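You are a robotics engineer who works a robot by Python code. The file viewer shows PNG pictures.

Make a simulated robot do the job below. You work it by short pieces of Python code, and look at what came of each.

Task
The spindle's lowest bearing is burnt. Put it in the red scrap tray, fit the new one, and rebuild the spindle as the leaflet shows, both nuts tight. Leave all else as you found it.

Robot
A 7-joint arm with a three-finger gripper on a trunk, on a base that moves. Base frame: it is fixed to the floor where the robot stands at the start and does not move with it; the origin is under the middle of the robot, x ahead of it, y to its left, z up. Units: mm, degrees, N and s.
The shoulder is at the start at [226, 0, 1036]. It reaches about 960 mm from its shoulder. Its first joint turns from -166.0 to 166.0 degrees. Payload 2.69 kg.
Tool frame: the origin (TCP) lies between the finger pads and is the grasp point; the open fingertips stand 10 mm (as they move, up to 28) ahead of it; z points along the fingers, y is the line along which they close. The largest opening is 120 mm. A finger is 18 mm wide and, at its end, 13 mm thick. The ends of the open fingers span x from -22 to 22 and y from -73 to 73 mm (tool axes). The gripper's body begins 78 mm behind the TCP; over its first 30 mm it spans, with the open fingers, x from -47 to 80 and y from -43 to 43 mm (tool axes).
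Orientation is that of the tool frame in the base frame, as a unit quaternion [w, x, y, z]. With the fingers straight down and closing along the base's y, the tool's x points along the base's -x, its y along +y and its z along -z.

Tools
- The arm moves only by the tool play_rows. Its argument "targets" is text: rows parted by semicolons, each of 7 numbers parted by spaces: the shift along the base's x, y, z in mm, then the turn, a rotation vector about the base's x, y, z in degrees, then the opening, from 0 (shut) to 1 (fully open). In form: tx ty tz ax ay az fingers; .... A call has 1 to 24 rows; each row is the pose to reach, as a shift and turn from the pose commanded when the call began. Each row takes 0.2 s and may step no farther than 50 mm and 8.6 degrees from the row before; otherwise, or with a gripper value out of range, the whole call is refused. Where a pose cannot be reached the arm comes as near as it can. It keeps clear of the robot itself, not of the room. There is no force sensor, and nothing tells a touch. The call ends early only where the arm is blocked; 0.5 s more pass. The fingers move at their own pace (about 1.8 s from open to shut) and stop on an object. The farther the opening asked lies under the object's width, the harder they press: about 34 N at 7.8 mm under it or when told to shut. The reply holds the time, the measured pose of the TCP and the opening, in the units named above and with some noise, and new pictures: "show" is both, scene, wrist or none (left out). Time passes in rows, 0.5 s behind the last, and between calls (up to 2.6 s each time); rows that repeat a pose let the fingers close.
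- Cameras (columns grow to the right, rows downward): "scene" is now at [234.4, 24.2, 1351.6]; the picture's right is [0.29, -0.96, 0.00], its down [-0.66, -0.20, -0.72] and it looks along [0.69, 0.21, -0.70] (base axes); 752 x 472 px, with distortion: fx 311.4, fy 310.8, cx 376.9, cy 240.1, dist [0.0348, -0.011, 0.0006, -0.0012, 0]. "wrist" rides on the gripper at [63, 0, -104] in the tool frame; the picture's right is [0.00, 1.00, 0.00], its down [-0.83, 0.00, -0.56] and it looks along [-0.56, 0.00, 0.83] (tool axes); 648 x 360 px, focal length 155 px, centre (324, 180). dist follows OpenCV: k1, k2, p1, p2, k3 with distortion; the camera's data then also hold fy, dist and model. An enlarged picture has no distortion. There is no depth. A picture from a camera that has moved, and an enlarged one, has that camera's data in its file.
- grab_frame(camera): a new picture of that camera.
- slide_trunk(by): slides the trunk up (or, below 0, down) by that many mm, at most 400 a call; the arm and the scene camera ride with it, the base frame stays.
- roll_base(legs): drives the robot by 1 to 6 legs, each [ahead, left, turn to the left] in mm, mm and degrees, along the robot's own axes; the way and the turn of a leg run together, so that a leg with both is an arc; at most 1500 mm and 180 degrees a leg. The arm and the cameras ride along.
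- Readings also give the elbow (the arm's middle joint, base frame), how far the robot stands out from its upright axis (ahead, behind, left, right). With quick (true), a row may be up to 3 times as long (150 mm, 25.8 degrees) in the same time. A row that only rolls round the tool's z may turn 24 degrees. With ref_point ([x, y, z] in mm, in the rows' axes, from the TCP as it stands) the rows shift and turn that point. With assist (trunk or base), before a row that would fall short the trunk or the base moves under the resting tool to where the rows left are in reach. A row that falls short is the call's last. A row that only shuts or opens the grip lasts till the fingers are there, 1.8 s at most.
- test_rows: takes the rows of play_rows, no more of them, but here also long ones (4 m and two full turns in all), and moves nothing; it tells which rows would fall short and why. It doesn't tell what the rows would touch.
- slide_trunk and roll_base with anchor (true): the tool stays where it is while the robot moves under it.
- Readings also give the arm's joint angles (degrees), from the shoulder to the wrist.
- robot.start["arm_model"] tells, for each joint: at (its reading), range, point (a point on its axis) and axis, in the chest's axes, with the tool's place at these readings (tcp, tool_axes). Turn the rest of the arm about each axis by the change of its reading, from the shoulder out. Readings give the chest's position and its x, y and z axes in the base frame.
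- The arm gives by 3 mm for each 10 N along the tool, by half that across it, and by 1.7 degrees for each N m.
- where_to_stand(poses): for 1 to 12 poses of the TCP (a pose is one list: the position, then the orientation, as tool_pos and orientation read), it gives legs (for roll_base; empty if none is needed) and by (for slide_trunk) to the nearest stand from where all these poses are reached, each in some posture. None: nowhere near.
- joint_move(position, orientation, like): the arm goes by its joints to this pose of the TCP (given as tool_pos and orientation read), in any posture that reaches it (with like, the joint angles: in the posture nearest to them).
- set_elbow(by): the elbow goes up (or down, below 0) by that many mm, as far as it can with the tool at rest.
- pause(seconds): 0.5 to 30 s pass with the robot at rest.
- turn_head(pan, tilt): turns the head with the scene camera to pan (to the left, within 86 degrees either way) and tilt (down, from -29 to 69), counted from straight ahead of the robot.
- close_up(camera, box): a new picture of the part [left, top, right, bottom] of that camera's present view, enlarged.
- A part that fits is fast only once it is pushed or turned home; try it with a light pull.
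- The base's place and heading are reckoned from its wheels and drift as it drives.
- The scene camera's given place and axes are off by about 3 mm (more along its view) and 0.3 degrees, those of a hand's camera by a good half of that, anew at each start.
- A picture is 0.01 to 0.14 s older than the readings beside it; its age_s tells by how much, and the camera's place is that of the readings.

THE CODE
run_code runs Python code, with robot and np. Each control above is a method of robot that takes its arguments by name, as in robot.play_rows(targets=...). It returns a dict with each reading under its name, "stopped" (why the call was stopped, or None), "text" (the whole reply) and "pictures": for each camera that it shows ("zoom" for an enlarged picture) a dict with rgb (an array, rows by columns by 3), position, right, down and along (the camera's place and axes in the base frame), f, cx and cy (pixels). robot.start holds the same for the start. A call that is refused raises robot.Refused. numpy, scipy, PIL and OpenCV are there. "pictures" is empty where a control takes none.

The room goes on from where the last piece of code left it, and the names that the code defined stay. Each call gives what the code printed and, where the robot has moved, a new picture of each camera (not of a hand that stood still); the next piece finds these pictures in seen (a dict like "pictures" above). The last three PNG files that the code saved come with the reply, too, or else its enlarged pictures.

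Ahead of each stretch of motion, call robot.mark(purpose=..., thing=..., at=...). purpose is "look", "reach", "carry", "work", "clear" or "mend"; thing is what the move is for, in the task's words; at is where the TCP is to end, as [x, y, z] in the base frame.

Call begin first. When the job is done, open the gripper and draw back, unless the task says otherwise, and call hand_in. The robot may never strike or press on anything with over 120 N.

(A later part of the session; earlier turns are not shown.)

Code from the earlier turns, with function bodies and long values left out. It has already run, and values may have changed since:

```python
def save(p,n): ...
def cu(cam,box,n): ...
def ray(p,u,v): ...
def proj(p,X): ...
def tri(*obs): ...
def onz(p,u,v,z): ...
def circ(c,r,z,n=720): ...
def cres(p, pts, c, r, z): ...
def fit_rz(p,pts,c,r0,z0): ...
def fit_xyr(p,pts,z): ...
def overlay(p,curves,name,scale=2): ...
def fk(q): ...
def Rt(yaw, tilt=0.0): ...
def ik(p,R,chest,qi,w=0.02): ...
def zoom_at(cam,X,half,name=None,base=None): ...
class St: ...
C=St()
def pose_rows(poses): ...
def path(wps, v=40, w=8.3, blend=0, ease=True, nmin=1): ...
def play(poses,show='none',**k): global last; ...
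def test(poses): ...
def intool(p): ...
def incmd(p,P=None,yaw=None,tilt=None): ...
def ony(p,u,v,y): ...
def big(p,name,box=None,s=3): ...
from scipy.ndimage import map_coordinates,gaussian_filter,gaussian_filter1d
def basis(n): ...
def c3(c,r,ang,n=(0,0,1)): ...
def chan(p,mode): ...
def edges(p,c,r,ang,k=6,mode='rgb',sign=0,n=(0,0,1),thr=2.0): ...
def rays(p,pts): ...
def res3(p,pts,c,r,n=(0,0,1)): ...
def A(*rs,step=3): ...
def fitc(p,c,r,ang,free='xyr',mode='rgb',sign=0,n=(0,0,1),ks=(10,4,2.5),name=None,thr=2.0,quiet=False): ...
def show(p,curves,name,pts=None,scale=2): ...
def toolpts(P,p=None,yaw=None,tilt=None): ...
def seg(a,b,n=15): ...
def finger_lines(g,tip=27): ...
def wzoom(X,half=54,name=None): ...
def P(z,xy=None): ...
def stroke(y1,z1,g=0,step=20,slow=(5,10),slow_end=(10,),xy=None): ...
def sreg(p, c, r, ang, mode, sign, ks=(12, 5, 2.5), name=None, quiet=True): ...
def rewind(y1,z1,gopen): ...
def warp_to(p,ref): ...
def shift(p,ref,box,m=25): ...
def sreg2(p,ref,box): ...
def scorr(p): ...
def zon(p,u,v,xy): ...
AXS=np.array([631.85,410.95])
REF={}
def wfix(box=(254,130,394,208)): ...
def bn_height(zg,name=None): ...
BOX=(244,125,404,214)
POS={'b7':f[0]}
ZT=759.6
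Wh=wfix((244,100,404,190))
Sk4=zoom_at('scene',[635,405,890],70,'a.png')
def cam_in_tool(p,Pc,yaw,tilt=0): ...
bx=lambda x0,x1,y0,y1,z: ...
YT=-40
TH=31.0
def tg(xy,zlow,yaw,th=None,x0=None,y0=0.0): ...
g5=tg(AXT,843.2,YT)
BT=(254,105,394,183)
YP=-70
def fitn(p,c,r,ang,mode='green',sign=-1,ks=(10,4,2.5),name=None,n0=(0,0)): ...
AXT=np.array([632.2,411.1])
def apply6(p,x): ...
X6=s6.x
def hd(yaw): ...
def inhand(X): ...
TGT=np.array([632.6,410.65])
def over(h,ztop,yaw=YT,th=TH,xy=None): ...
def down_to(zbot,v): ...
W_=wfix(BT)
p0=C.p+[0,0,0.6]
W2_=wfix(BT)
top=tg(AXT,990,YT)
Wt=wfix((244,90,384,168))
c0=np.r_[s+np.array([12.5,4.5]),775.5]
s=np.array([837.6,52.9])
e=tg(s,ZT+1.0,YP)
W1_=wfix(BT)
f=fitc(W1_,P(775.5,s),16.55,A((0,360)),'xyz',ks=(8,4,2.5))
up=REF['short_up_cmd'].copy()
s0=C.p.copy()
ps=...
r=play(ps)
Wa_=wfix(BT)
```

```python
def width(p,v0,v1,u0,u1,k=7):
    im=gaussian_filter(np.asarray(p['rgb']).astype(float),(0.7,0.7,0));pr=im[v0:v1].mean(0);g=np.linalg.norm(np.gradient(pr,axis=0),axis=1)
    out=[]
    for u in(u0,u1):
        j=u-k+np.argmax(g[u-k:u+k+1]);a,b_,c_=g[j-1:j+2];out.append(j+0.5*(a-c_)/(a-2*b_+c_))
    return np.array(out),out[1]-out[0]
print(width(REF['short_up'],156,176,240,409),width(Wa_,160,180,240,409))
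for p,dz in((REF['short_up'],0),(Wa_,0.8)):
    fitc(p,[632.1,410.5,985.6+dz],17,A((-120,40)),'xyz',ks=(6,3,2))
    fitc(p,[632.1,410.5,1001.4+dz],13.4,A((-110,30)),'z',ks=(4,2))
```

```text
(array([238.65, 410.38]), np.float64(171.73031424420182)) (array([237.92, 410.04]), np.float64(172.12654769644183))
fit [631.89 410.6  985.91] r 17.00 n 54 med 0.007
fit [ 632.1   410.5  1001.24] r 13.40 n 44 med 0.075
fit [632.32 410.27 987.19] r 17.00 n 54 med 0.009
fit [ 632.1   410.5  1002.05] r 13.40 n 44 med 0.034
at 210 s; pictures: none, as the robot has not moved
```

```python
b=np.array([638.0,406.25])
r=play(path([(np.r_[b,1000],YT,TH,0),(np.r_[b,944],YT,TH,0)],v=[12,9]))
W_=wfix(BT);sh=shift(W_,Wa_,[238,110,412,180],20);print('slip',sh)
assert np.abs(sh[0]).max()<4 and r['tool_pos'][2]-C.p[2]<3
r=play(path([(np.r_[b,874],YT,TH,0),(np.r_[b,866],YT,TH,0),(np.r_[b,863.2],YT,TH,0)],v=[16,7,3]))
W_=wfix(BT);print('slip',shift(W_,Wa_,[238,110,412,180],20),'ring',shift(W_,REF['short'],[200,15,450,80],14));save(W_,'a.png')
robot.mark(purpose='clear',thing='short spacer',at=(C.p+[0,0,150]).tolist())
r=play([(C.p+[0,0,0.5],YT,TH,50)])
W2_=wfix(BT);print('vs as found',shift(W2_,REF['short'],[245,105,405,185],14),shift(W2_,REF['short'],[200,15,450,80],14))
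ex,ey=hd(YP);s=POS['b5'][:2]-0.99*ex-0.25*ey;e=tg(s,POS['b5'][2]-12.3,YP);top=tg(AXT,990,YT)
robot.mark(purpose='reach',thing='middle bearing',at=e.tolist())
ps=path([(top-[0,0,8],YT,TH,54),(top+[6,-26,6],YT-2,TH,56),(top+(e-top)*[.5,.5,0.1],-55,TH,60),(e+[0,0,110],YP,TH,64),(e+[0,0,26],YP,TH,64)],v=[28,28,42,40,26],blend=0.7)
print(len(ps));r=play(ps)
Wt=wfix((254,85,394,163));x=fitn(Wt,POS['b5'],19.72,A((0,360)),ks=(12,4,2.5),name='b.png')
Sk7=zoom_at('scene',[635,405,835],45,'c.png')
```

```text
t 212.0 cmd [638.   406.25 944.  ] -40.0 31.0 dpos [1.5  1.15 0.5 ] drot [ 0.11 -0.19 -0.08] gap 33.9 q [10.7, 104.2, -86.2, 99.7, -50.9, 72.0, 125.9] chest z 1038.6
slip (array([-0.85, -0.13], dtype=float32), 0.9)
t 213.9 cmd [638.   406.25 863.2 ] -40.0 31.0 dpos [0.8  1.25 0.3 ] drot [ 0.11 -0.19 -0.08] gap 33.9 q [10.5, 99.2, -93.4, 101.9, -56.5, 65.6, 124.1] chest z 1038.7
slip (array([-20., -16.]), 0.73) ring (array([-2.17,  1.95], dtype=float32), 0.67)
t 214.4 cmd [638.   406.25 863.7 ] -40 31.0 dpos [ 0.7   1.15 -0.6 ] drot [ 0.   -0.15 -0.05] gap 49.8 q [10.5, 99.2, -93.5, 101.9, -56.5, 65.5, 124.1] chest z 1038.6
vs as found (array([-0.17,  6.08], dtype=float32), 0.7) (array([-2.16,  3.85], dtype=float32), 0.67)
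21
t 219.0 cmd [703.     3.35 820.12] -70.0 31.0 dpos [1.1  1.15 0.88] drot [-0.16 -0.17 -0.01] gap 63.9 q [76.0, 89.3, -91.6, 121.4, -62.9, 76.3, 111.6] chest z 1035.0
fit [701.37   8.78 772.32] tilt deg [-0.12  0.39] n 120 med 0.001
at 219 s; pictures: scene, wrist, w.png, b.png, c.png
```

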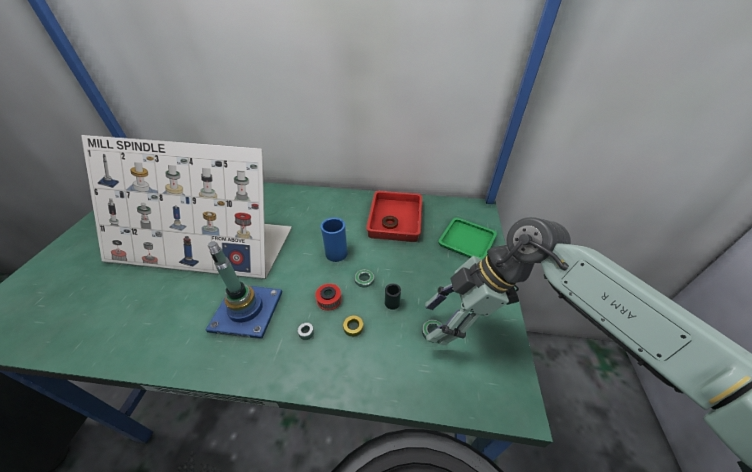

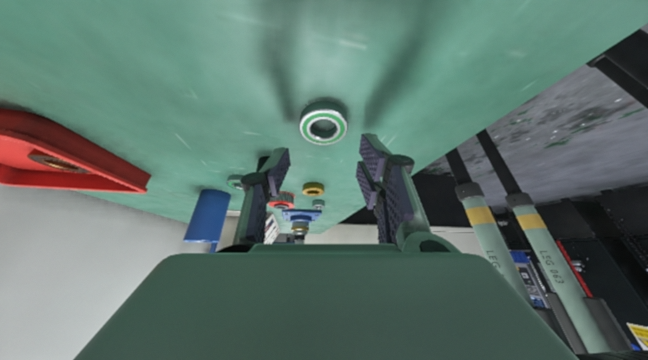

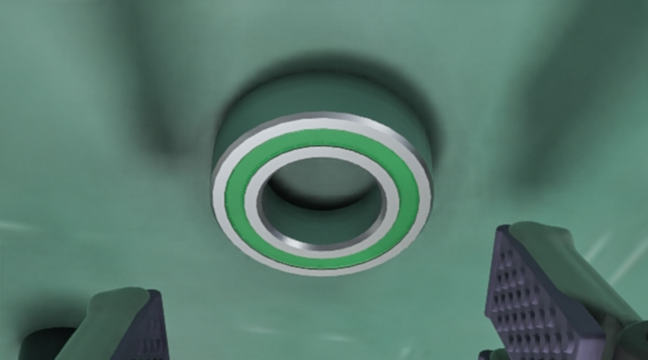

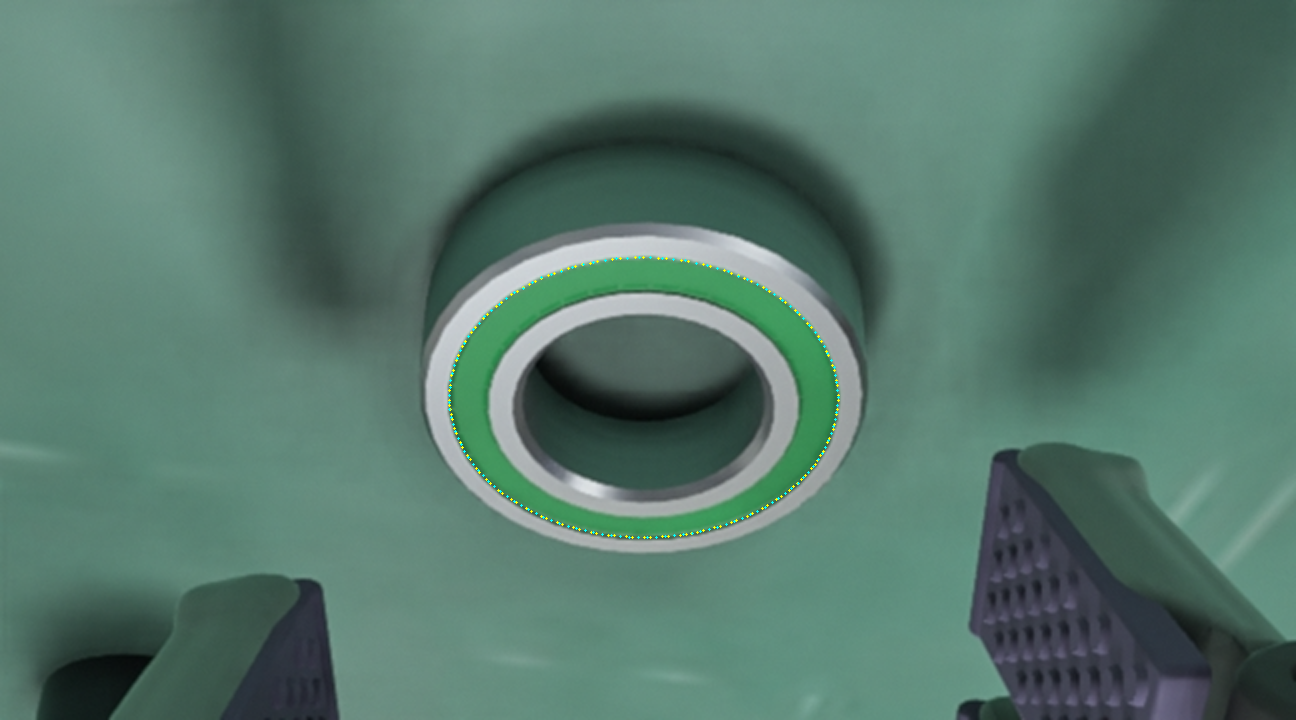

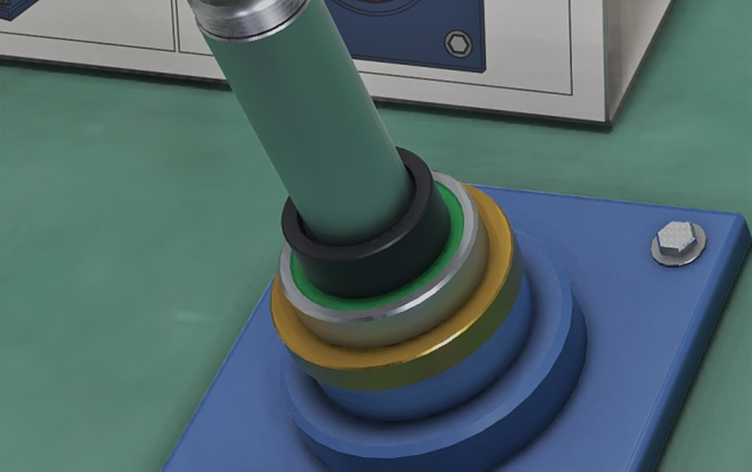

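```python
s=np.array([700.9,9.4])-0.99*ex-0.25*ey;e=tg(s,771.55-12.2,YP)
r=play([(e+[0,0,17],YP,TH,62),(e+[0,0,8],YP,TH,58),(e+[0,0,2],YP,TH,55),(e,YP,TH,51),(e,YP,TH,0)])
W1_=wfix(BT);xn=fitn(W1_,POS['b5'],19.72,A((0,360)));hn=inhand(xn);print('in hand',hn)
assert 45<r['finger_gap']<47.5 and hn[2]<24.5
robot.mark(purpose='carry',thing='middle bearing',at=g5.tolist())
TGT=np.array([632.65,410.45]);up=over(hn,995.5);s0=C.p.copy()
ps=path([(s0+[0,0,110],YP,TH,0),(np.r_[s0[:2]+(up-s0)[:2]*0.5,1010],-55,TH,0),(up+[6,-32,14],YT-3,TH,0),(up+[0,0,10],YT,TH,0),(up,YT,TH,0)],v=[30,40,38,18,8],blend=0.8)
print(len(ps));r=play(ps)
Wa_=wfix(BT);x=fitn(Wa_,P(995.5,TGT),19.72,A((0,360)),name='b.png');print('in hand',inhand(x))
Sa_=zoom_at('scene',[640,400,985],55,'a.png')
print('wrist shaft shift',shift(Wa_,REF['b5_up'],[275,12,375,70],12),'bearing',shift(Wa_,REF['b5_up'],[225,140,425,275],12))
print('scene shaft',shift(Sa_,REF['b5_scene'],[360,345,480,450],20),'fingers',shift(Sa_,REF['b5_scene'],[225,95,490,300],20))
```

```text
t 221.0 cmd [703.44   3.15 794.25] -70 31.0 dpos [ 1.36 -0.65  1.25] drot [-0.05  0.19  0.  ] gap 45.6 q [75.8, 88.0, -94.0, 120.9, -65.0, 75.2, 110.9] chest z 1030.2
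fit [701.01   9.32 770.66] tilt deg [-0.25  0.5 ] n 120 med 0.004
in hand [ 6.47  0.18 23.64]
19
t 225.2 cmd [ 637.84  406.32 1019.1 ] -40.0 31.0 dpos [ 2.76 -0.02 -0.4 ] drot [ 0.13  0.19 -0.06] gap 45.6 q [9.4, 108.1, -78.6, 93.8, -46.4, 80.3, 127.8] chest z 1030.7
fit [632.94 410.21 995.75] tilt deg [-0.5   0.37] n 120 med 0.002
in hand [ 6.66  0.18 23.23]
wrist shaft shift (array([ 3.32, -5.35], dtype=float32), 0.98) bearing (array([-0.28, -4.64], dtype=float32), 0.96)
scene shaft (array([-3.48, -7.31], dtype=float32), 0.97) fingers (array([ -8.11, -14.71], dtype=float32), 0.84)
at 225 s; pictures: scene, wrist, w.png, b.png, a.png
```

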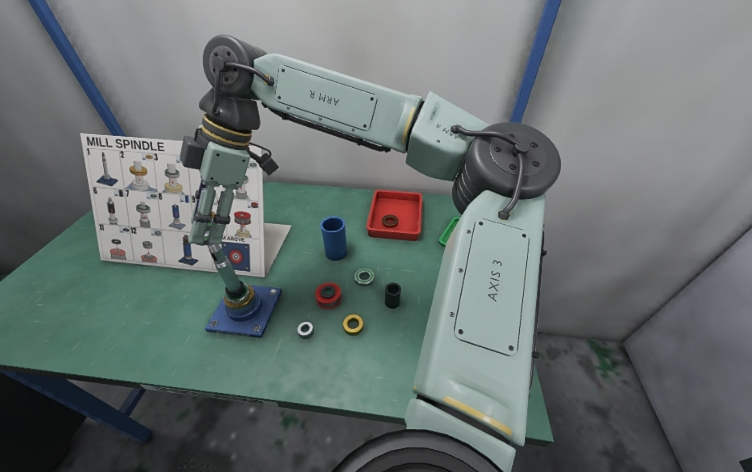

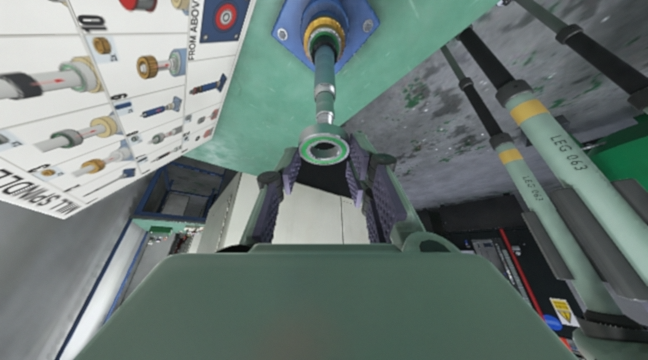

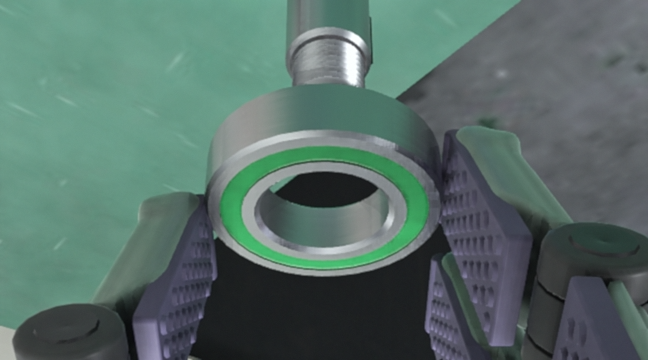

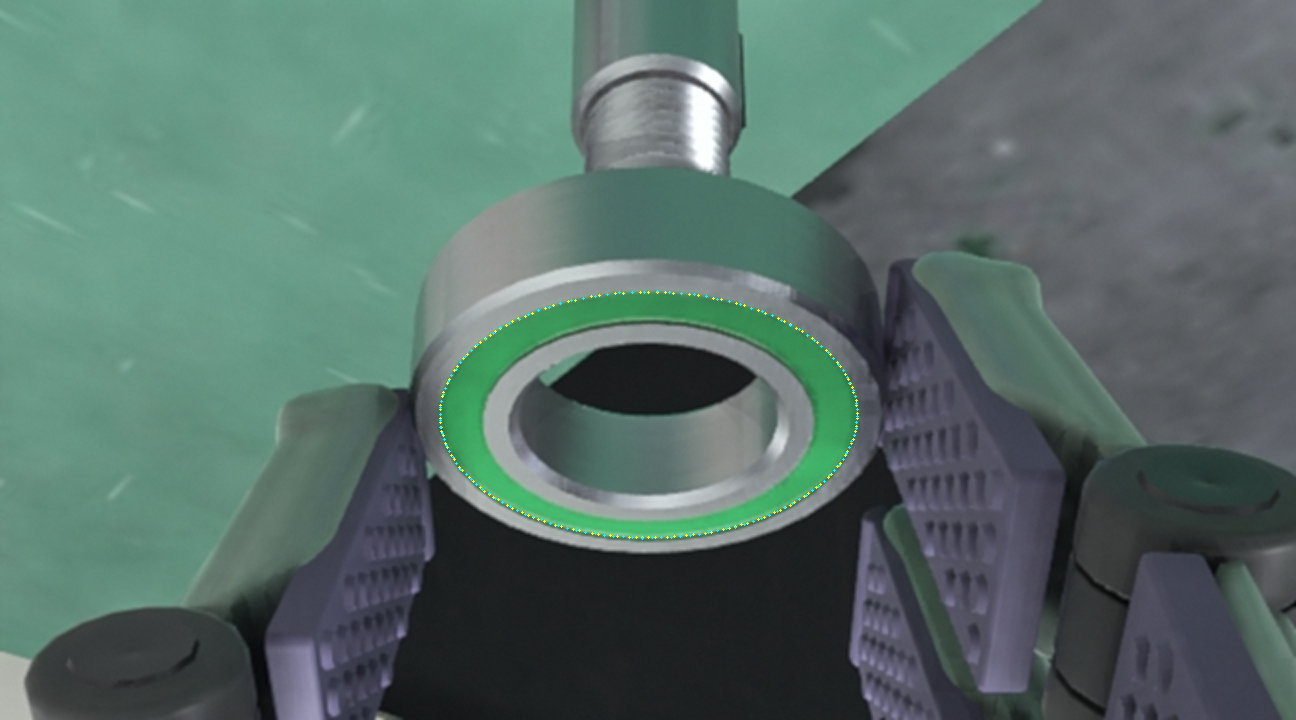

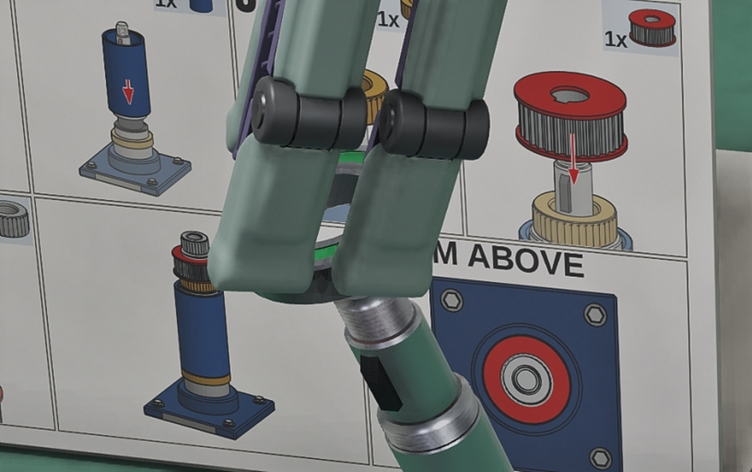

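```python
b=np.array([637.3,406.1]);dzb=1019.1-(995.75-12)
r,W_,h=down_to(940,10);save(W_,'a.png')
assert abs(h[2]-23.4)<1.2 and r['tool_pos'][2]-C.p[2]<3
print(width(W_,10,40,276,376,12))
r=play(path([(np.r_[b,905+dzb],YT,TH,0),(np.r_[b,853+dzb],YT,TH,0),(np.r_[b,845.5+dzb],YT,TH,0),(np.r_[b,842.6+dzb],YT,TH,0)],v=[10,16,7,3]))
W_=wfix(BT);x=fitn(W_,P(855,TGT),19.72,A((-150,70)),ks=(12,4,2.5));print('in hand',inhand(x))
robot.mark(purpose='clear',thing='middle bearing',at=(C.p+[0,0,140]).tolist())
r=play([(C.p+[0,0,0.6],YT,TH,60)])
W2_=wfix(BT);x=fitn(W2_,P(855.5,TGT),19.72,A((-150,70)),ks=(12,4,2.5),name='b.png')
```

```text
t 226.7 cmd [637.3  406.1  975.35] -40.0 31.0 dpos [ 0.   -0.3  -0.75] drot [ 0.16  0.3  -0.05] gap 45.6 q [10.3, 105.3, -81.9, 97.5, -49.2, 76.2, 127.4] chest z 1030.7
fit [632.34 410.04 952.01] tilt deg [-0.35  0.2 ] n 74 med 0.001
in hand [ 6.6   0.17 23.27]
(array([263.56, 374.28]), np.float64(110.72826450554231))
t 228.8 cmd [637.3  406.1  877.95] -40.0 31.0 dpos [2.6  0.3  1.05] drot [0.16 0.18 0.04] gap 45.6 q [10.7, 99.0, -89.7, 101.3, -56.2, 69.0, 125.5] chest z 1029.1
fit [632.24 410.13 854.51] tilt deg [-0.51  0.34] n 74 med 0.005
in hand [ 6.53  0.16 23.42]
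t 229.6 cmd [637.3  406.1  878.55] -40 31.0 dpos [ 1.8   0.3  -0.35] drot [0.16 0.18 0.04] gap 59.4 q [10.7, 98.9, -89.8, 101.4, -56.3, 68.9, 125.5] chest z 1029.0
fit [632.06 410.38 856.18] tilt deg [-0.41  0.35] n 74 med 0.004
at 230 s; pictures: scene, wrist, a.png, w.png, b.png
```

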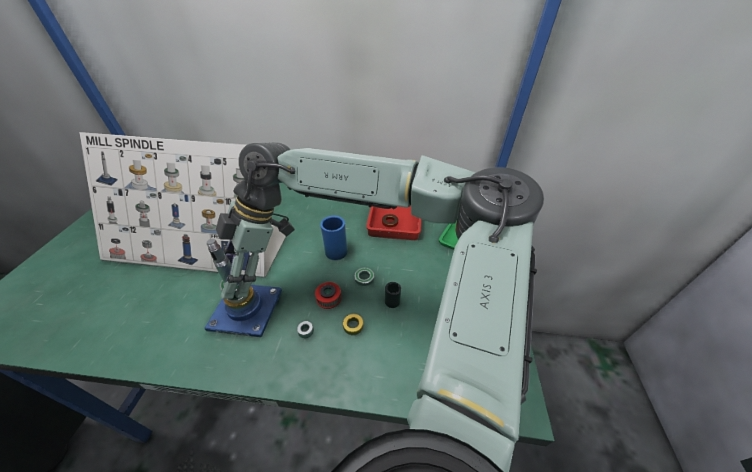

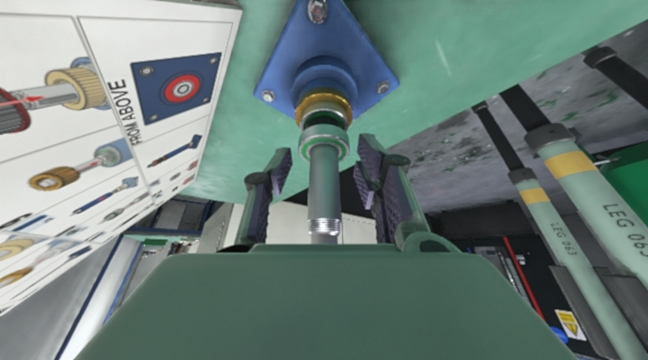

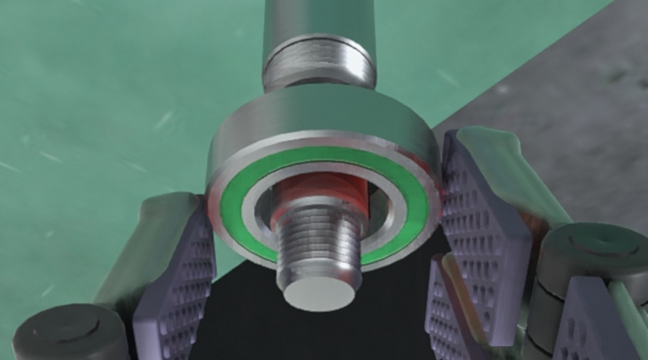

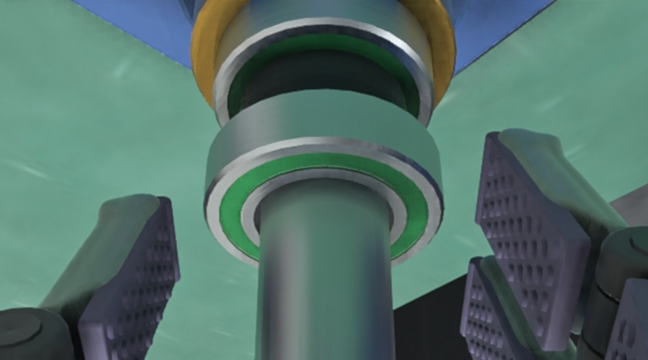

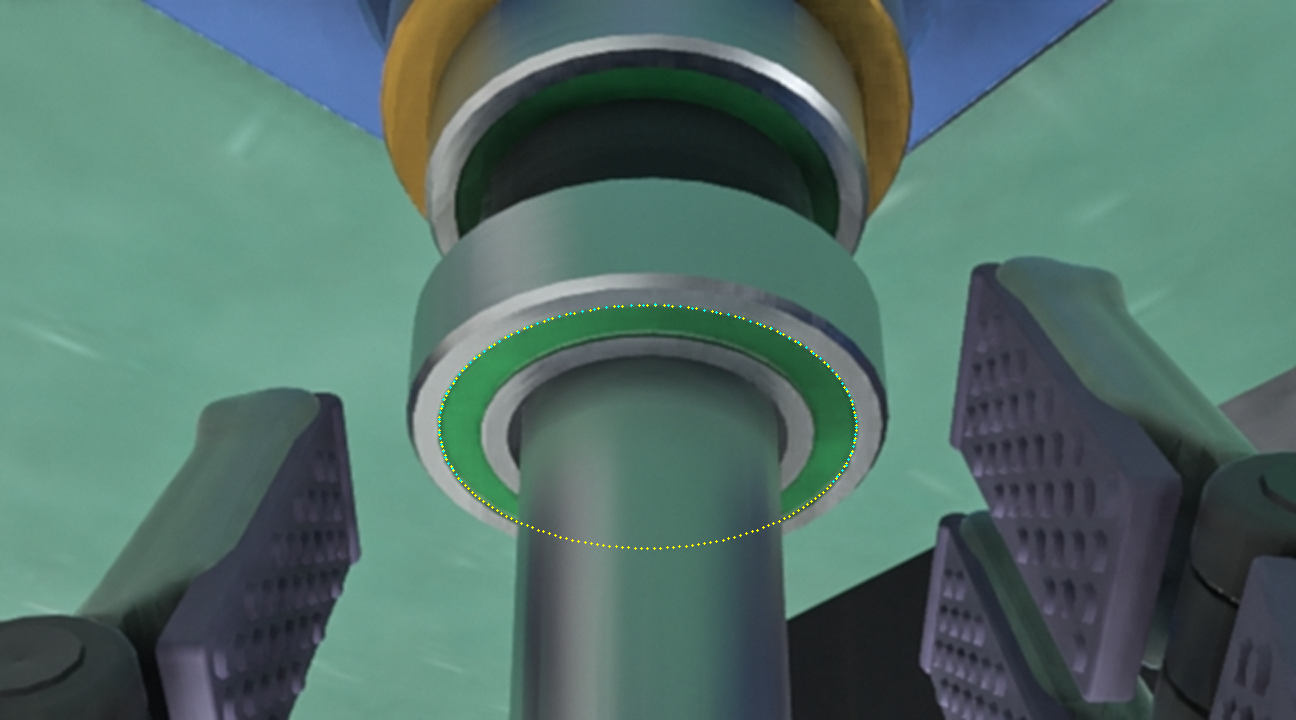

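```python
s=np.array([744.8,110.3]);top=tg(AXT,990,YT)
robot.mark(purpose='reach',thing='long spacer',at=P(815.7,s).tolist())
wps=[(top-[0,0,10],YT,TH,60),(top+[6,-25,8],-32,29,60),(P(1005,s+(top[:2]-s)*0.45),45,13,58),(P(915,s),140,0,58),(P(852,s),144,0,58)]
ps=path(wps,v=[28,26,40,45,24],w=15,blend=0.7);print(len(ps))
r=play(ps,quick=True)
Wt=wfix((254,105,394,183));f=fitc(Wt,P(809.6,s),16.8,A((0,360)),'xy',ks=(10,4,2.5),name='b.png')
Sk8=zoom_at('scene',[635,405,890],70,'a.png')
print(shift(Sk8,Sk4,[330,235,480,360],20),shift(Sk8,Sk4,[580,300,650,360],20),shift(Sk8,Sk4,[260,50,340,130],20))
```

```text
22
t 234.5 cmd [744.8 110.3 852. ] 144.0 0.0 dpos [ 1.4  0.5 -0.7] drot [-0.  0. -0.] gap 57.9 q [44.7, 93.0, -82.7, 120.3, -83.7, 94.8, -68.0] chest z 1030.1
fit [745.81 110.33 809.6 ] r 16.80 n 120 med 0.113
(array([-5.28, -8.39], dtype=float32), 0.95) (array([-2.84, -7.19], dtype=float32), 0.96) (array([ -5.53, -10.61], dtype=float32), 0.93)
at 234 s; pictures: scene, wrist, w.png, b.png, a.png
```

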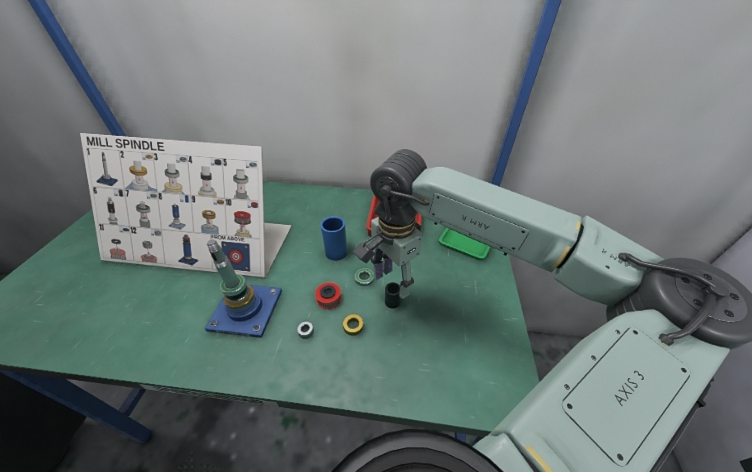

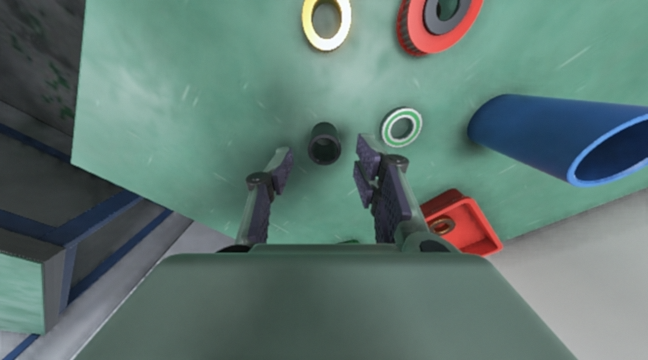

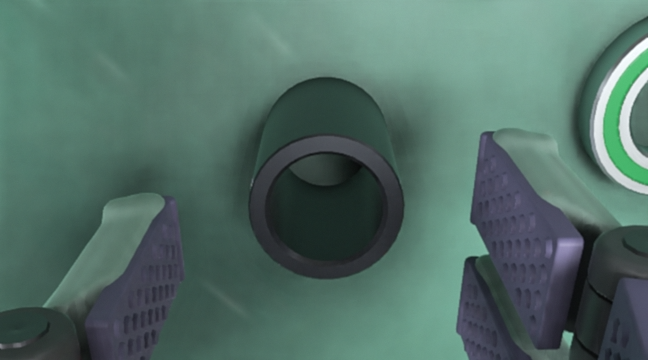

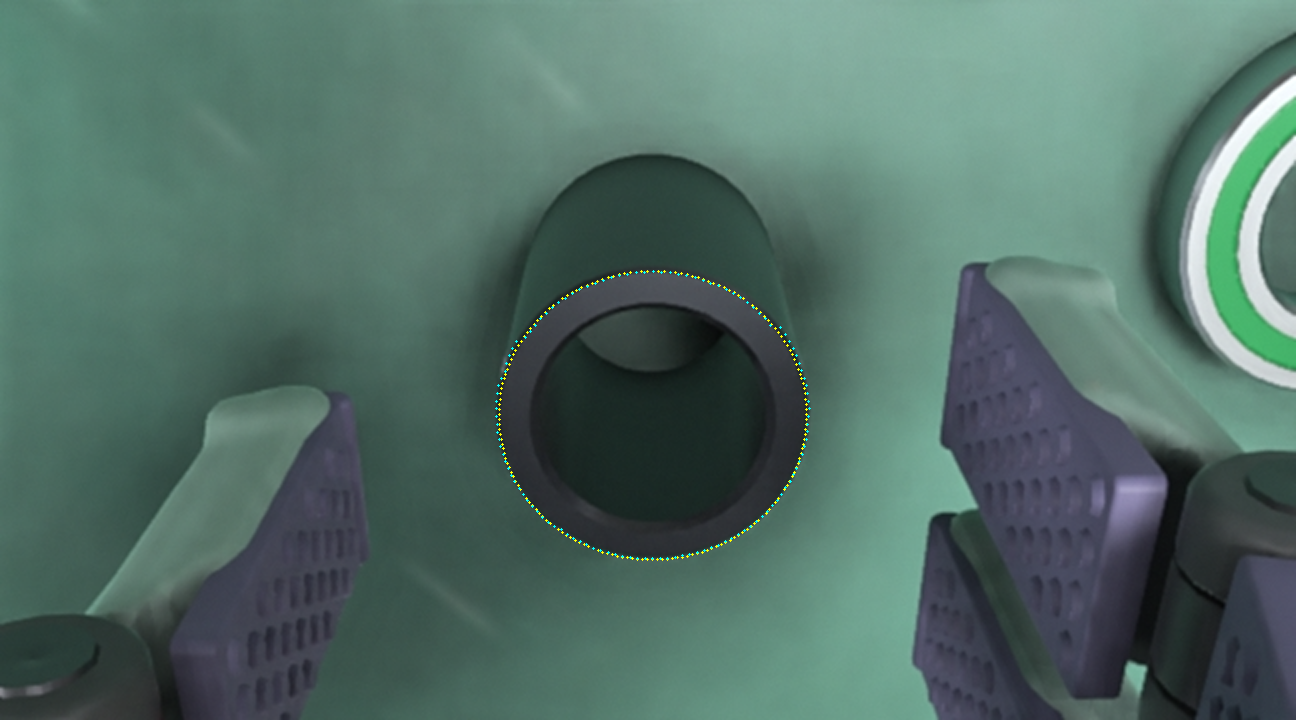

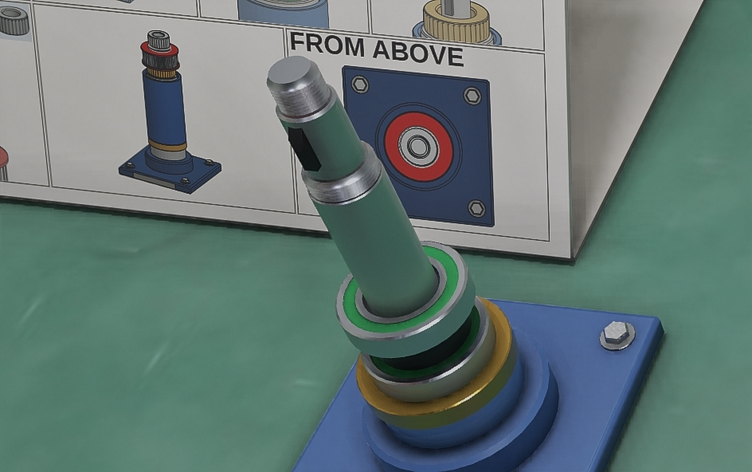

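```python
s=np.array([745.4,110.2])
r=play([(P(z,s),144,0,g) for z,g in[(843,56),(830,52),(820,47),(815.7,41),(815.7,0)]])
W1_=wfix(BOX);print('vs held before',shift(W1_,REF['long_held'],[245,20,405,245],16))
assert 33<r['finger_gap']<35.5
robot.mark(purpose='carry',thing='long spacer',at=P(912).tolist())
up=P(1033)
ps=path([(P(920,s),144,0,0),(P(1040,s+(AXS-s)*0.55),144,0,0),(up+[11,-30,14],144,0,0),(up+[0,0,10],144,0,0),(up,144,0,0)],v=[30,40,38,18,8],blend=0.8)
print(len(ps));r=play(ps)
Wa_=wfix((254,100,394,178));big(Wa_,'b.png',s=2)
Sa_=zoom_at('scene',[635,405,980],45,'a.png');big(Sa_,'a.png',s=2)
```

```text
t 236.3 cmd [745.4 110.2 815.7] 144 0 dpos [ 2.8 -0.6  0. ] drot [-0.  0. -0.] gap 34.1 q [44.9, 90.7, -87.1, 120.6, -87.8, 92.2, -68.2] chest z 1030.1
vs held before (array([ 0.22, -3.71], dtype=float32), 0.98)
16
t 239.8 cmd [ 631.85  410.95 1033.  ] 144.0 0.0 dpos [1.75 1.05 0.  ] drot [-0.  0. -0.] gap 34.1 q [-4.5, 116.3, -79.4, 90.3, -63.2, 99.5, -44.5] chest z 1028.6
at 240 s; pictures: scene, wrist, w.png, b.png, a.png
```

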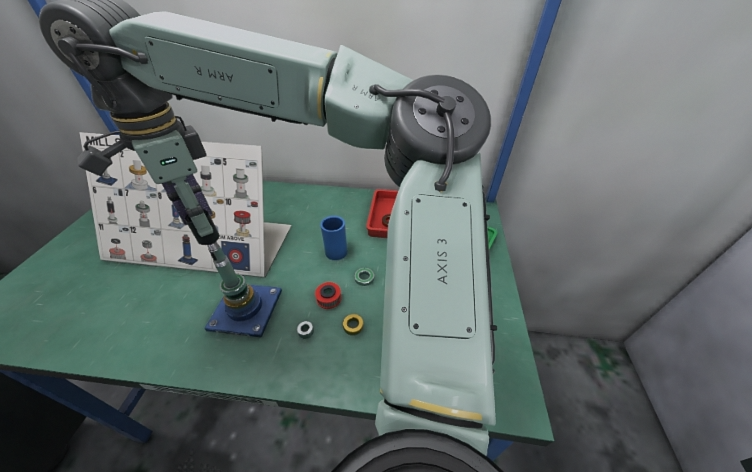

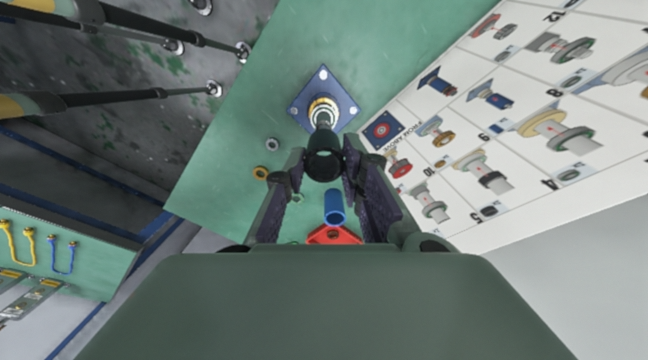

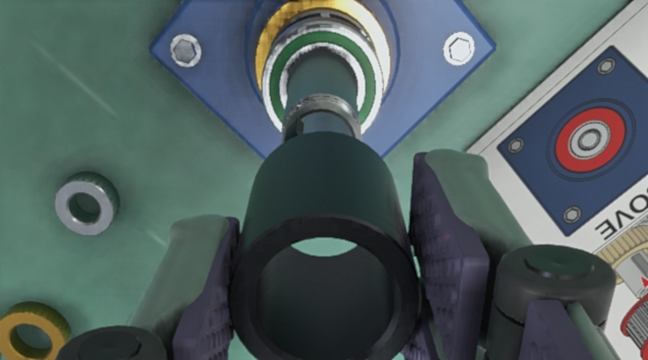

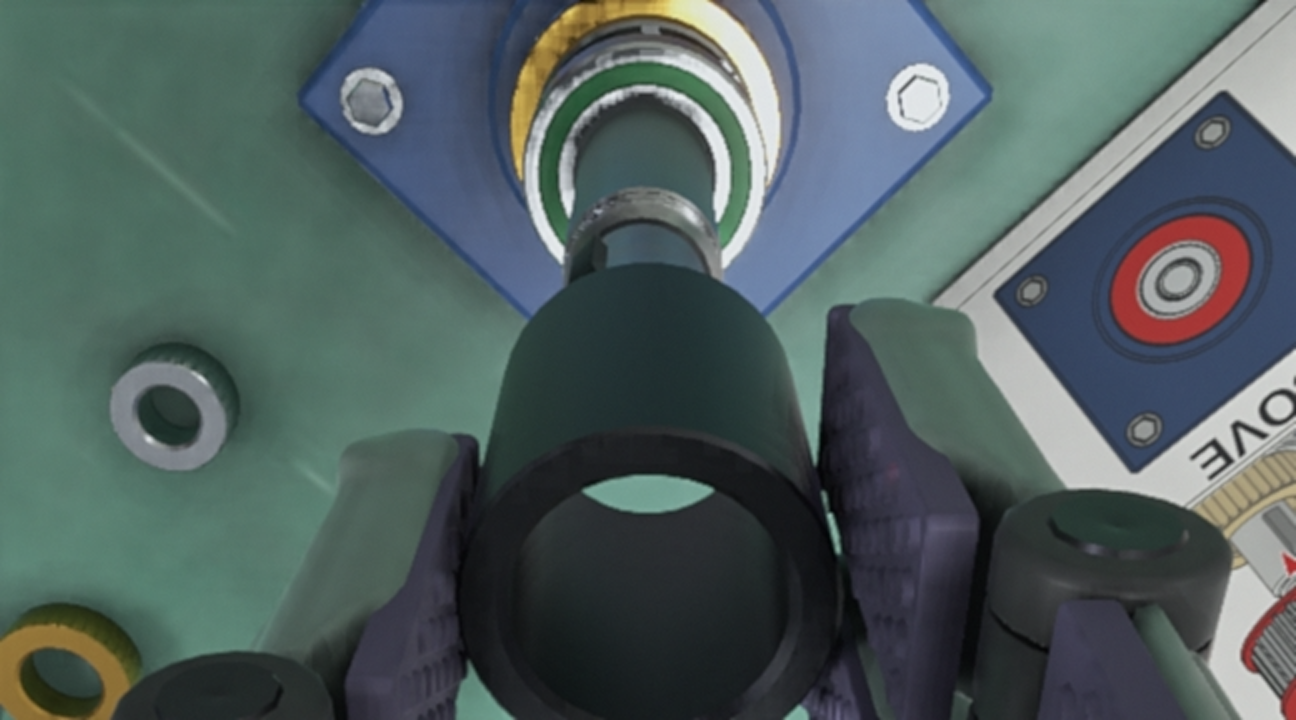

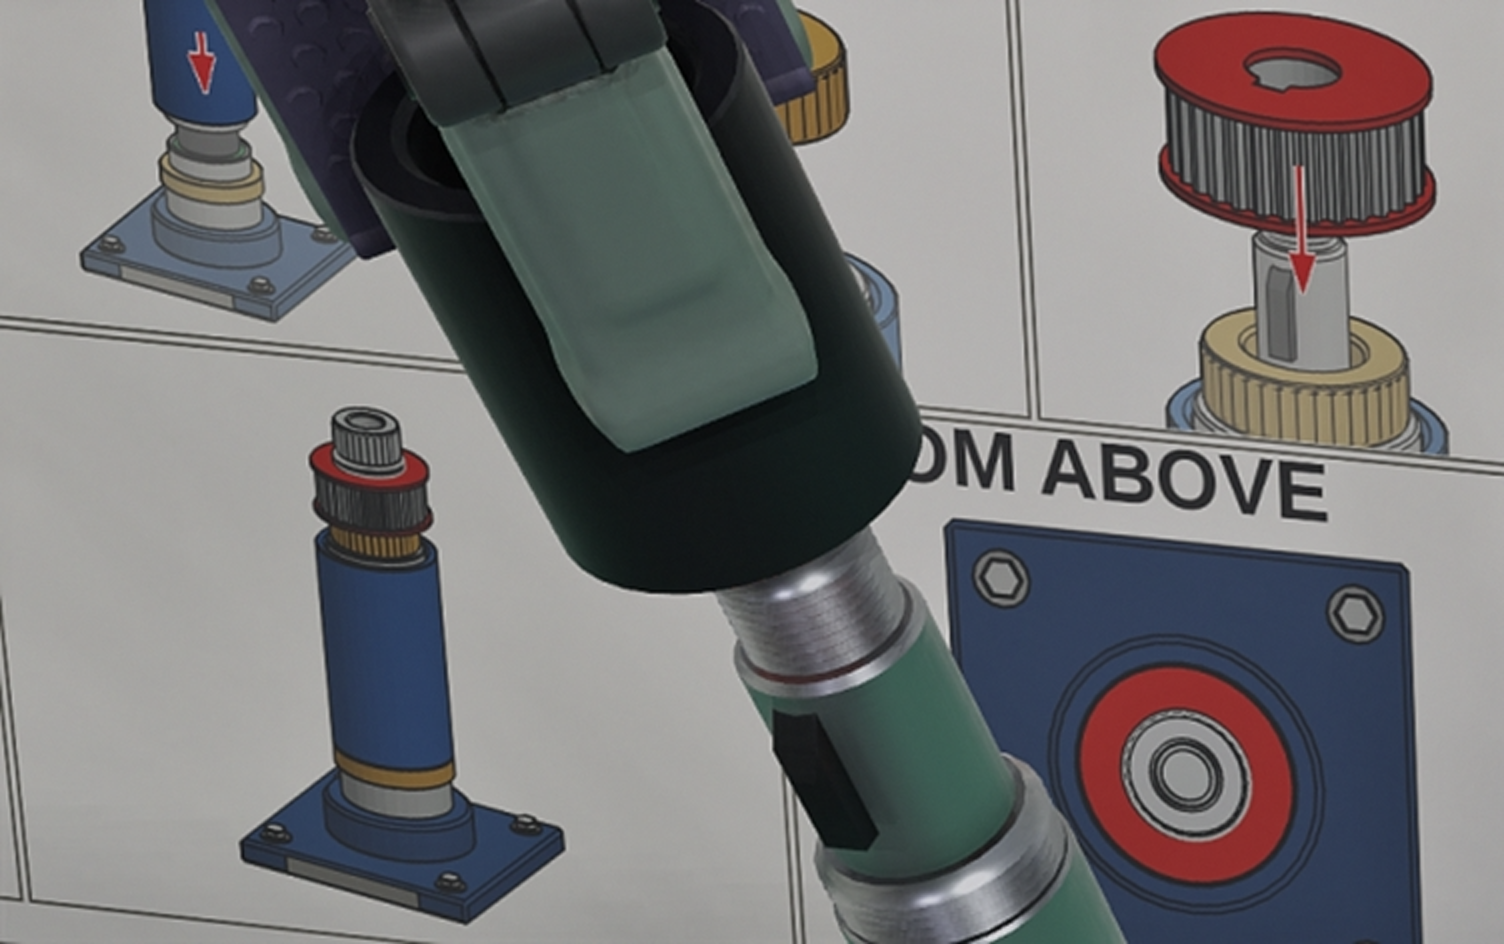

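```python
def sil(p,c,r,zs,k=1.8,mode='rgb',name=None):
    o=np.array(p['position'],float);v=np.array(c[:2])-o[:2];D=np.linalg.norm(v);v/=D;l=np.array([v[1],-v[0]])
    im=gaussian_filter(chan(p,mode),(0.7,0.7,0));out=[];pts=[]
    for sg in(-1,1):
        al=np.arcsin(r/D);t=np.arange(-k,k+.001,0.04);vals=[]
        for z in zs:
            ang=sg*al+t/np.sqrt(D*D-r*r);L=np.sqrt(D*D-r*r)
            X=np.c_[o[:2]+L*(np.cos(ang)[:,None]*v+np.sin(ang)[:,None]*l),np.full(len(t),z)]
            q=proj(p,X)
            if q.min()<2 or q[:,0].max()>im.shape[1]-3 or q[:,1].max()>im.shape[0]-3: continue
            pr=np.stack([map_coordinates(im[...,ch],[q[:,1],q[:,0]],order=1) for ch in range(im.shape[2])],1)
            g=np.linalg.norm(np.gradient(gaussian_filter1d(pr,3,axis=0),axis=0),axis=1);j=np.argmax(g[3:-3])+3
            vals.append(ang[j]);pts.append(q[j])
        out.append((np.median(vals),np.median(np.abs(vals-np.median(vals)))*D))
    off=(out[0][0]+out[1][0])/2*D;rr=np.sin((out[1][0]-out[0][0])/2)*D
    print('  off %.2f along'%off,l,'r %.2f'%rr,'spread %.2f %.2f'%(out[0][1],out[1][1]))
    return off,l,np.array(pts)
Ra=apply6(Sa_,X6)
print('scene spacer bottom');o1=sil(Ra,AXS,17,np.arange(979,990,.5),3)
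print('scene spacer top');o1t=sil(Ra,AXS,17,np.arange(995,1006,.5),3)
print('scene shaft');o2=sil(Ra,AXS,10,np.arange(933,951,.5),3);o2b=sil(Ra,AXS,7.9,np.arange(957,965,.3),3)
show(Ra,[],'a.png',np.vstack([o1[2],o1t[2],o2[2],o2b[2]]))
print('wrist');w1=sil(Wa_,AXS,17,np.arange(980,1000,1.),2);w2=sil(Wa_,AXS,12.4,np.arange(865,905,1.),2)
fitc(Wa_,P(855.8),19.72,A((30,260)),'xy','green',-1,ks=(6,3))
fitc(Wa_,P(976.7),17,A((85,205)),'xy',ks=(6,3))
show(Wa_,[],'b.png',np.vstack([w1[2],w2[2]]))
```

```text
scene spacer bottom
  off -0.06 along [ 0.81 -0.59] r 17.50 spread 0.00 0.52
scene spacer top
  off -0.32 along [ 0.81 -0.59] r 17.24 spread 0.00 0.04
scene shaft
  off 0.06 along [ 0.81 -0.59] r 9.70 spread 0.06 0.04
  off 0.22 along [ 0.81 -0.59] r 7.88 spread 0.04 0.04
wrist
  off -0.08 along [-0.59 -0.81] r 17.28 spread 0.02 0.02
  off 0.72 along [-0.59 -0.81] r 12.25 spread 0.18 0.33
fit [631.27 410.68 855.8 ] r 19.72 n 77 med 0.002
fit [631.28 411.45 976.7 ] r 17.00 n 40 med 0.006
at 240 s; pictures: a.png, b.png
```

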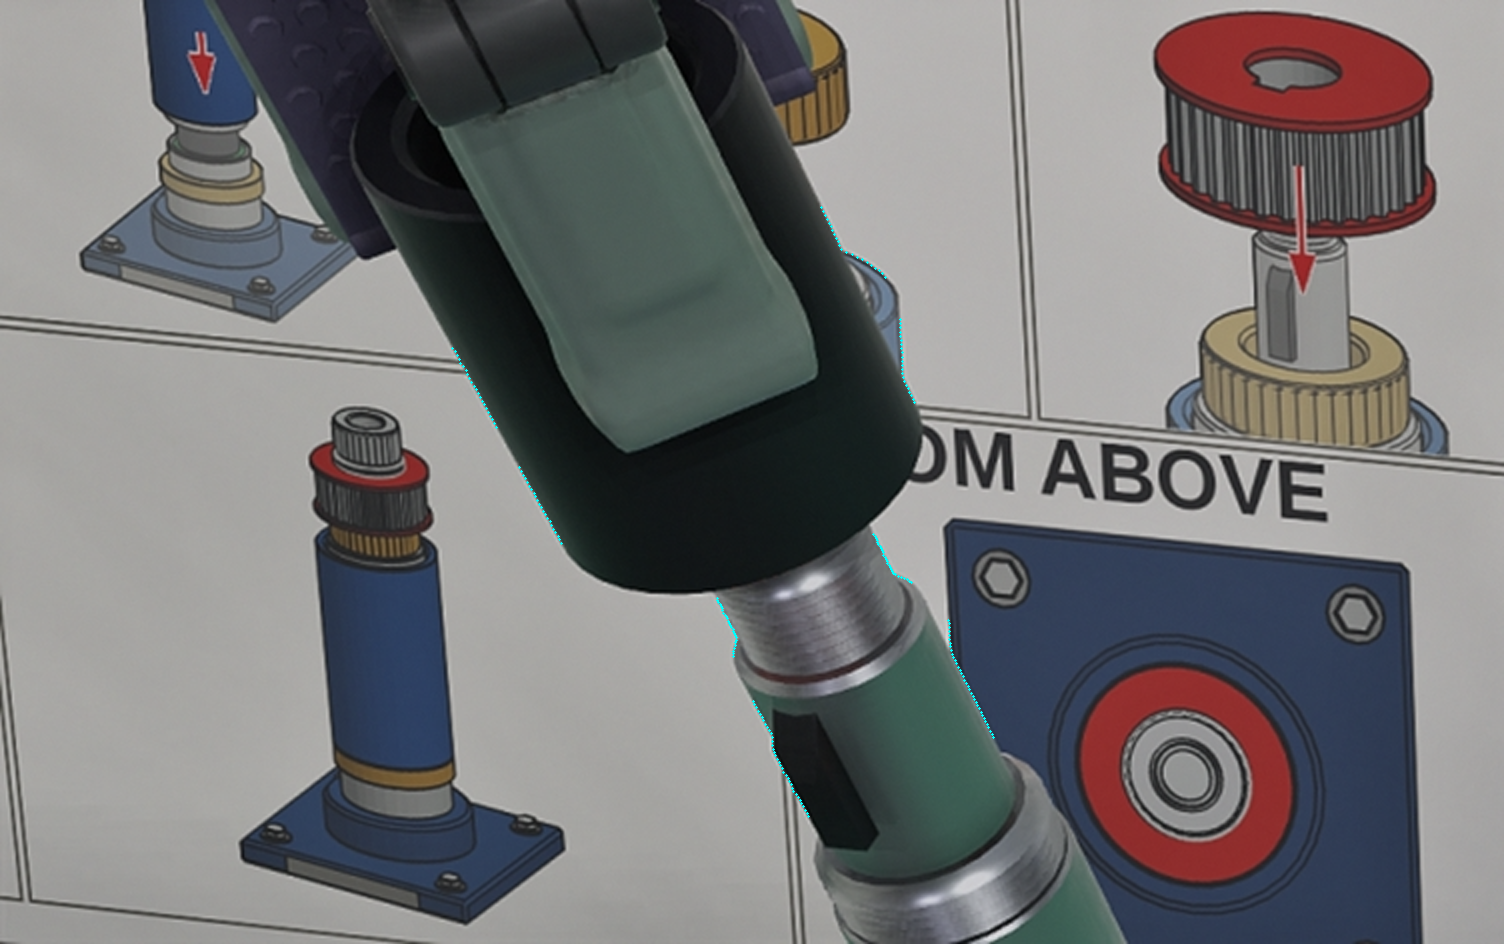

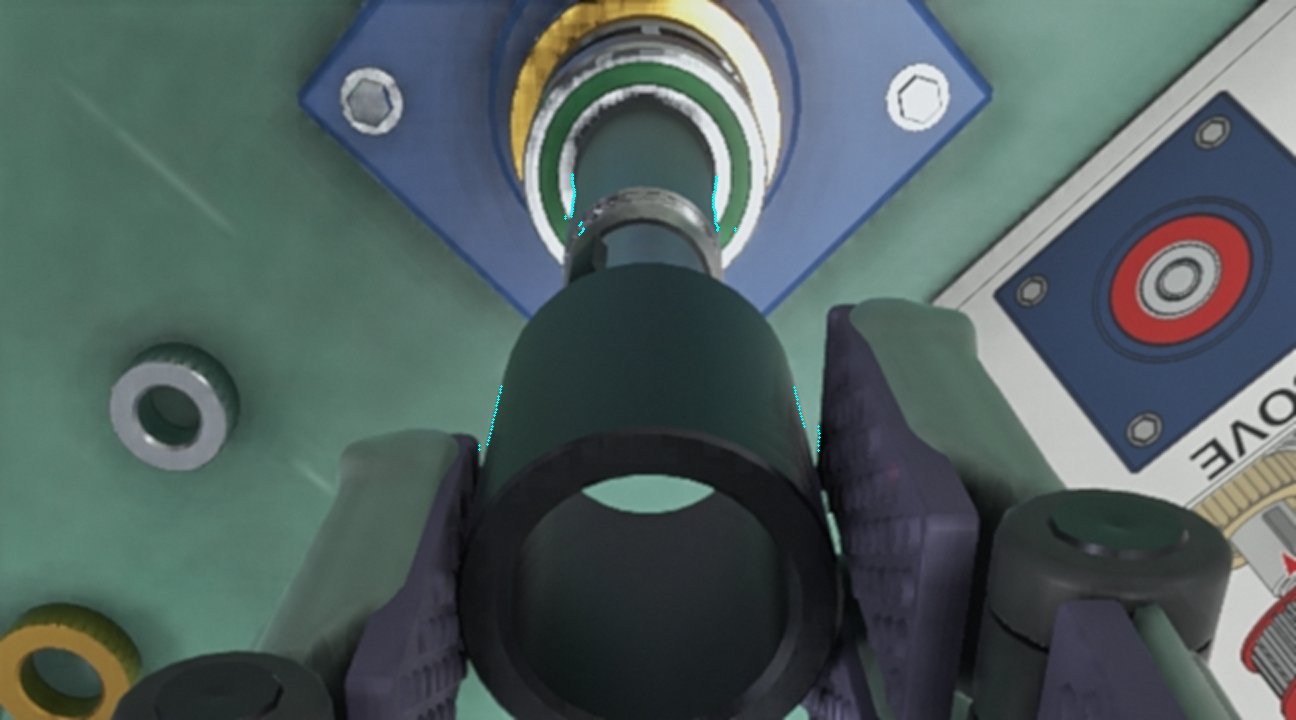

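```python
b=np.array([631.95,410.4])
r=play(path([(P(1026,b),144,0,0),(P(998,b),144,0,0)],v=[7,9]))
W_=wfix((254,100,394,178));sh=shift(W_,Wa_,[228,200,420,355],20);print('slip',sh)
assert np.abs(sh[0]).max()<4 and r['tool_pos'][2]-C.p[2]<3
r=play(path([(P(965,b),144,0,0),(P(921,b),144,0,0),(P(914,b),144,0,0),(P(911.2,b),144,0,0)],v=[9,14,7,3]))
robot.mark(purpose='clear',thing='long spacer',at=P(1010).tolist())
r=play([(P(912,b),144,0,50)])
W2_=wfix((244,100,404,190));fitc(W2_,P(905.7),17,A((50,240)),'xyr',ks=(8,4,2.5));print('vs as found',shift(W2_,Wh,[235,170,415,290],14));save(W2_,'a.png')
s=POS['b7'][:2]+[0.1,-0.2]
robot.mark(purpose='reach',thing='top bearing',at=P(787.8,s).tolist())
ps=path([(P(1005,b),144,0,52),(P(1018,b+[16,-24]),144,0,56),(P(990,b+(s-b)*0.55+[-15,-10]),144,0,62),(P(895,s),144,0,66),(P(815,s),144,0,66)],v=[24,24,40,40,26],blend=0.7)
print(len(ps));r=play(ps)
Wt=wfix(BT);f=fitc(Wt,POS['b7'],19.72,A((0,360)),'xy','green',-1,ks=(10,4,2.5),name='b.png')
```

```text
t 241.4 cmd [631.95 410.4  998.  ] 144.0 0.0 dpos [ 2.65  0.2  -0.5 ] drot [-0.  0. -0.] gap 34.1 q [-3.7, 113.9, -81.4, 93.9, -65.3, 96.3, -43.2] chest z 1028.6
slip (array([0.04, 0.24], dtype=float32), 0.73)
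t 243.4 cmd [631.95 410.4  911.2 ] 144.0 0.0 dpos [ 2.35 -0.2   0.6 ] drot [-0.  0. -0.] gap 34.1 q [-3.1, 108.1, -87.7, 100.0, -71.7, 89.2, -40.7] chest z 1028.6
t 244.2 cmd [631.95 410.4  912.  ] 144 0 dpos [ 1.95 -0.7  -1.8 ] drot [-0.  0. -0.] gap 50.4 q [-3.1, 108.0, -87.7, 100.2, -71.8, 89.0, -40.6] chest z 1028.6
fit [631.95 410.67 905.7 ] r 17.13 n 61 med 0.106
vs as found (array([ 2.54, -0.58], dtype=float32), 0.97)
17
t 248.0 cmd [790.07 192.13 815.  ] 144.0 0.0 dpos [0.23 0.07 1.1 ] drot [ 0.11 -0.04  0.25] gap 65.7 q [30.1, 95.7, -91.2, 106.8, -85.0, 87.1, -67.6] chest z 1028.6
fit [790.1  192.25 771.72] r 19.72 n 120 med 0.170
at 248 s; pictures: scene, wrist, a.png, w.png, b.png
```

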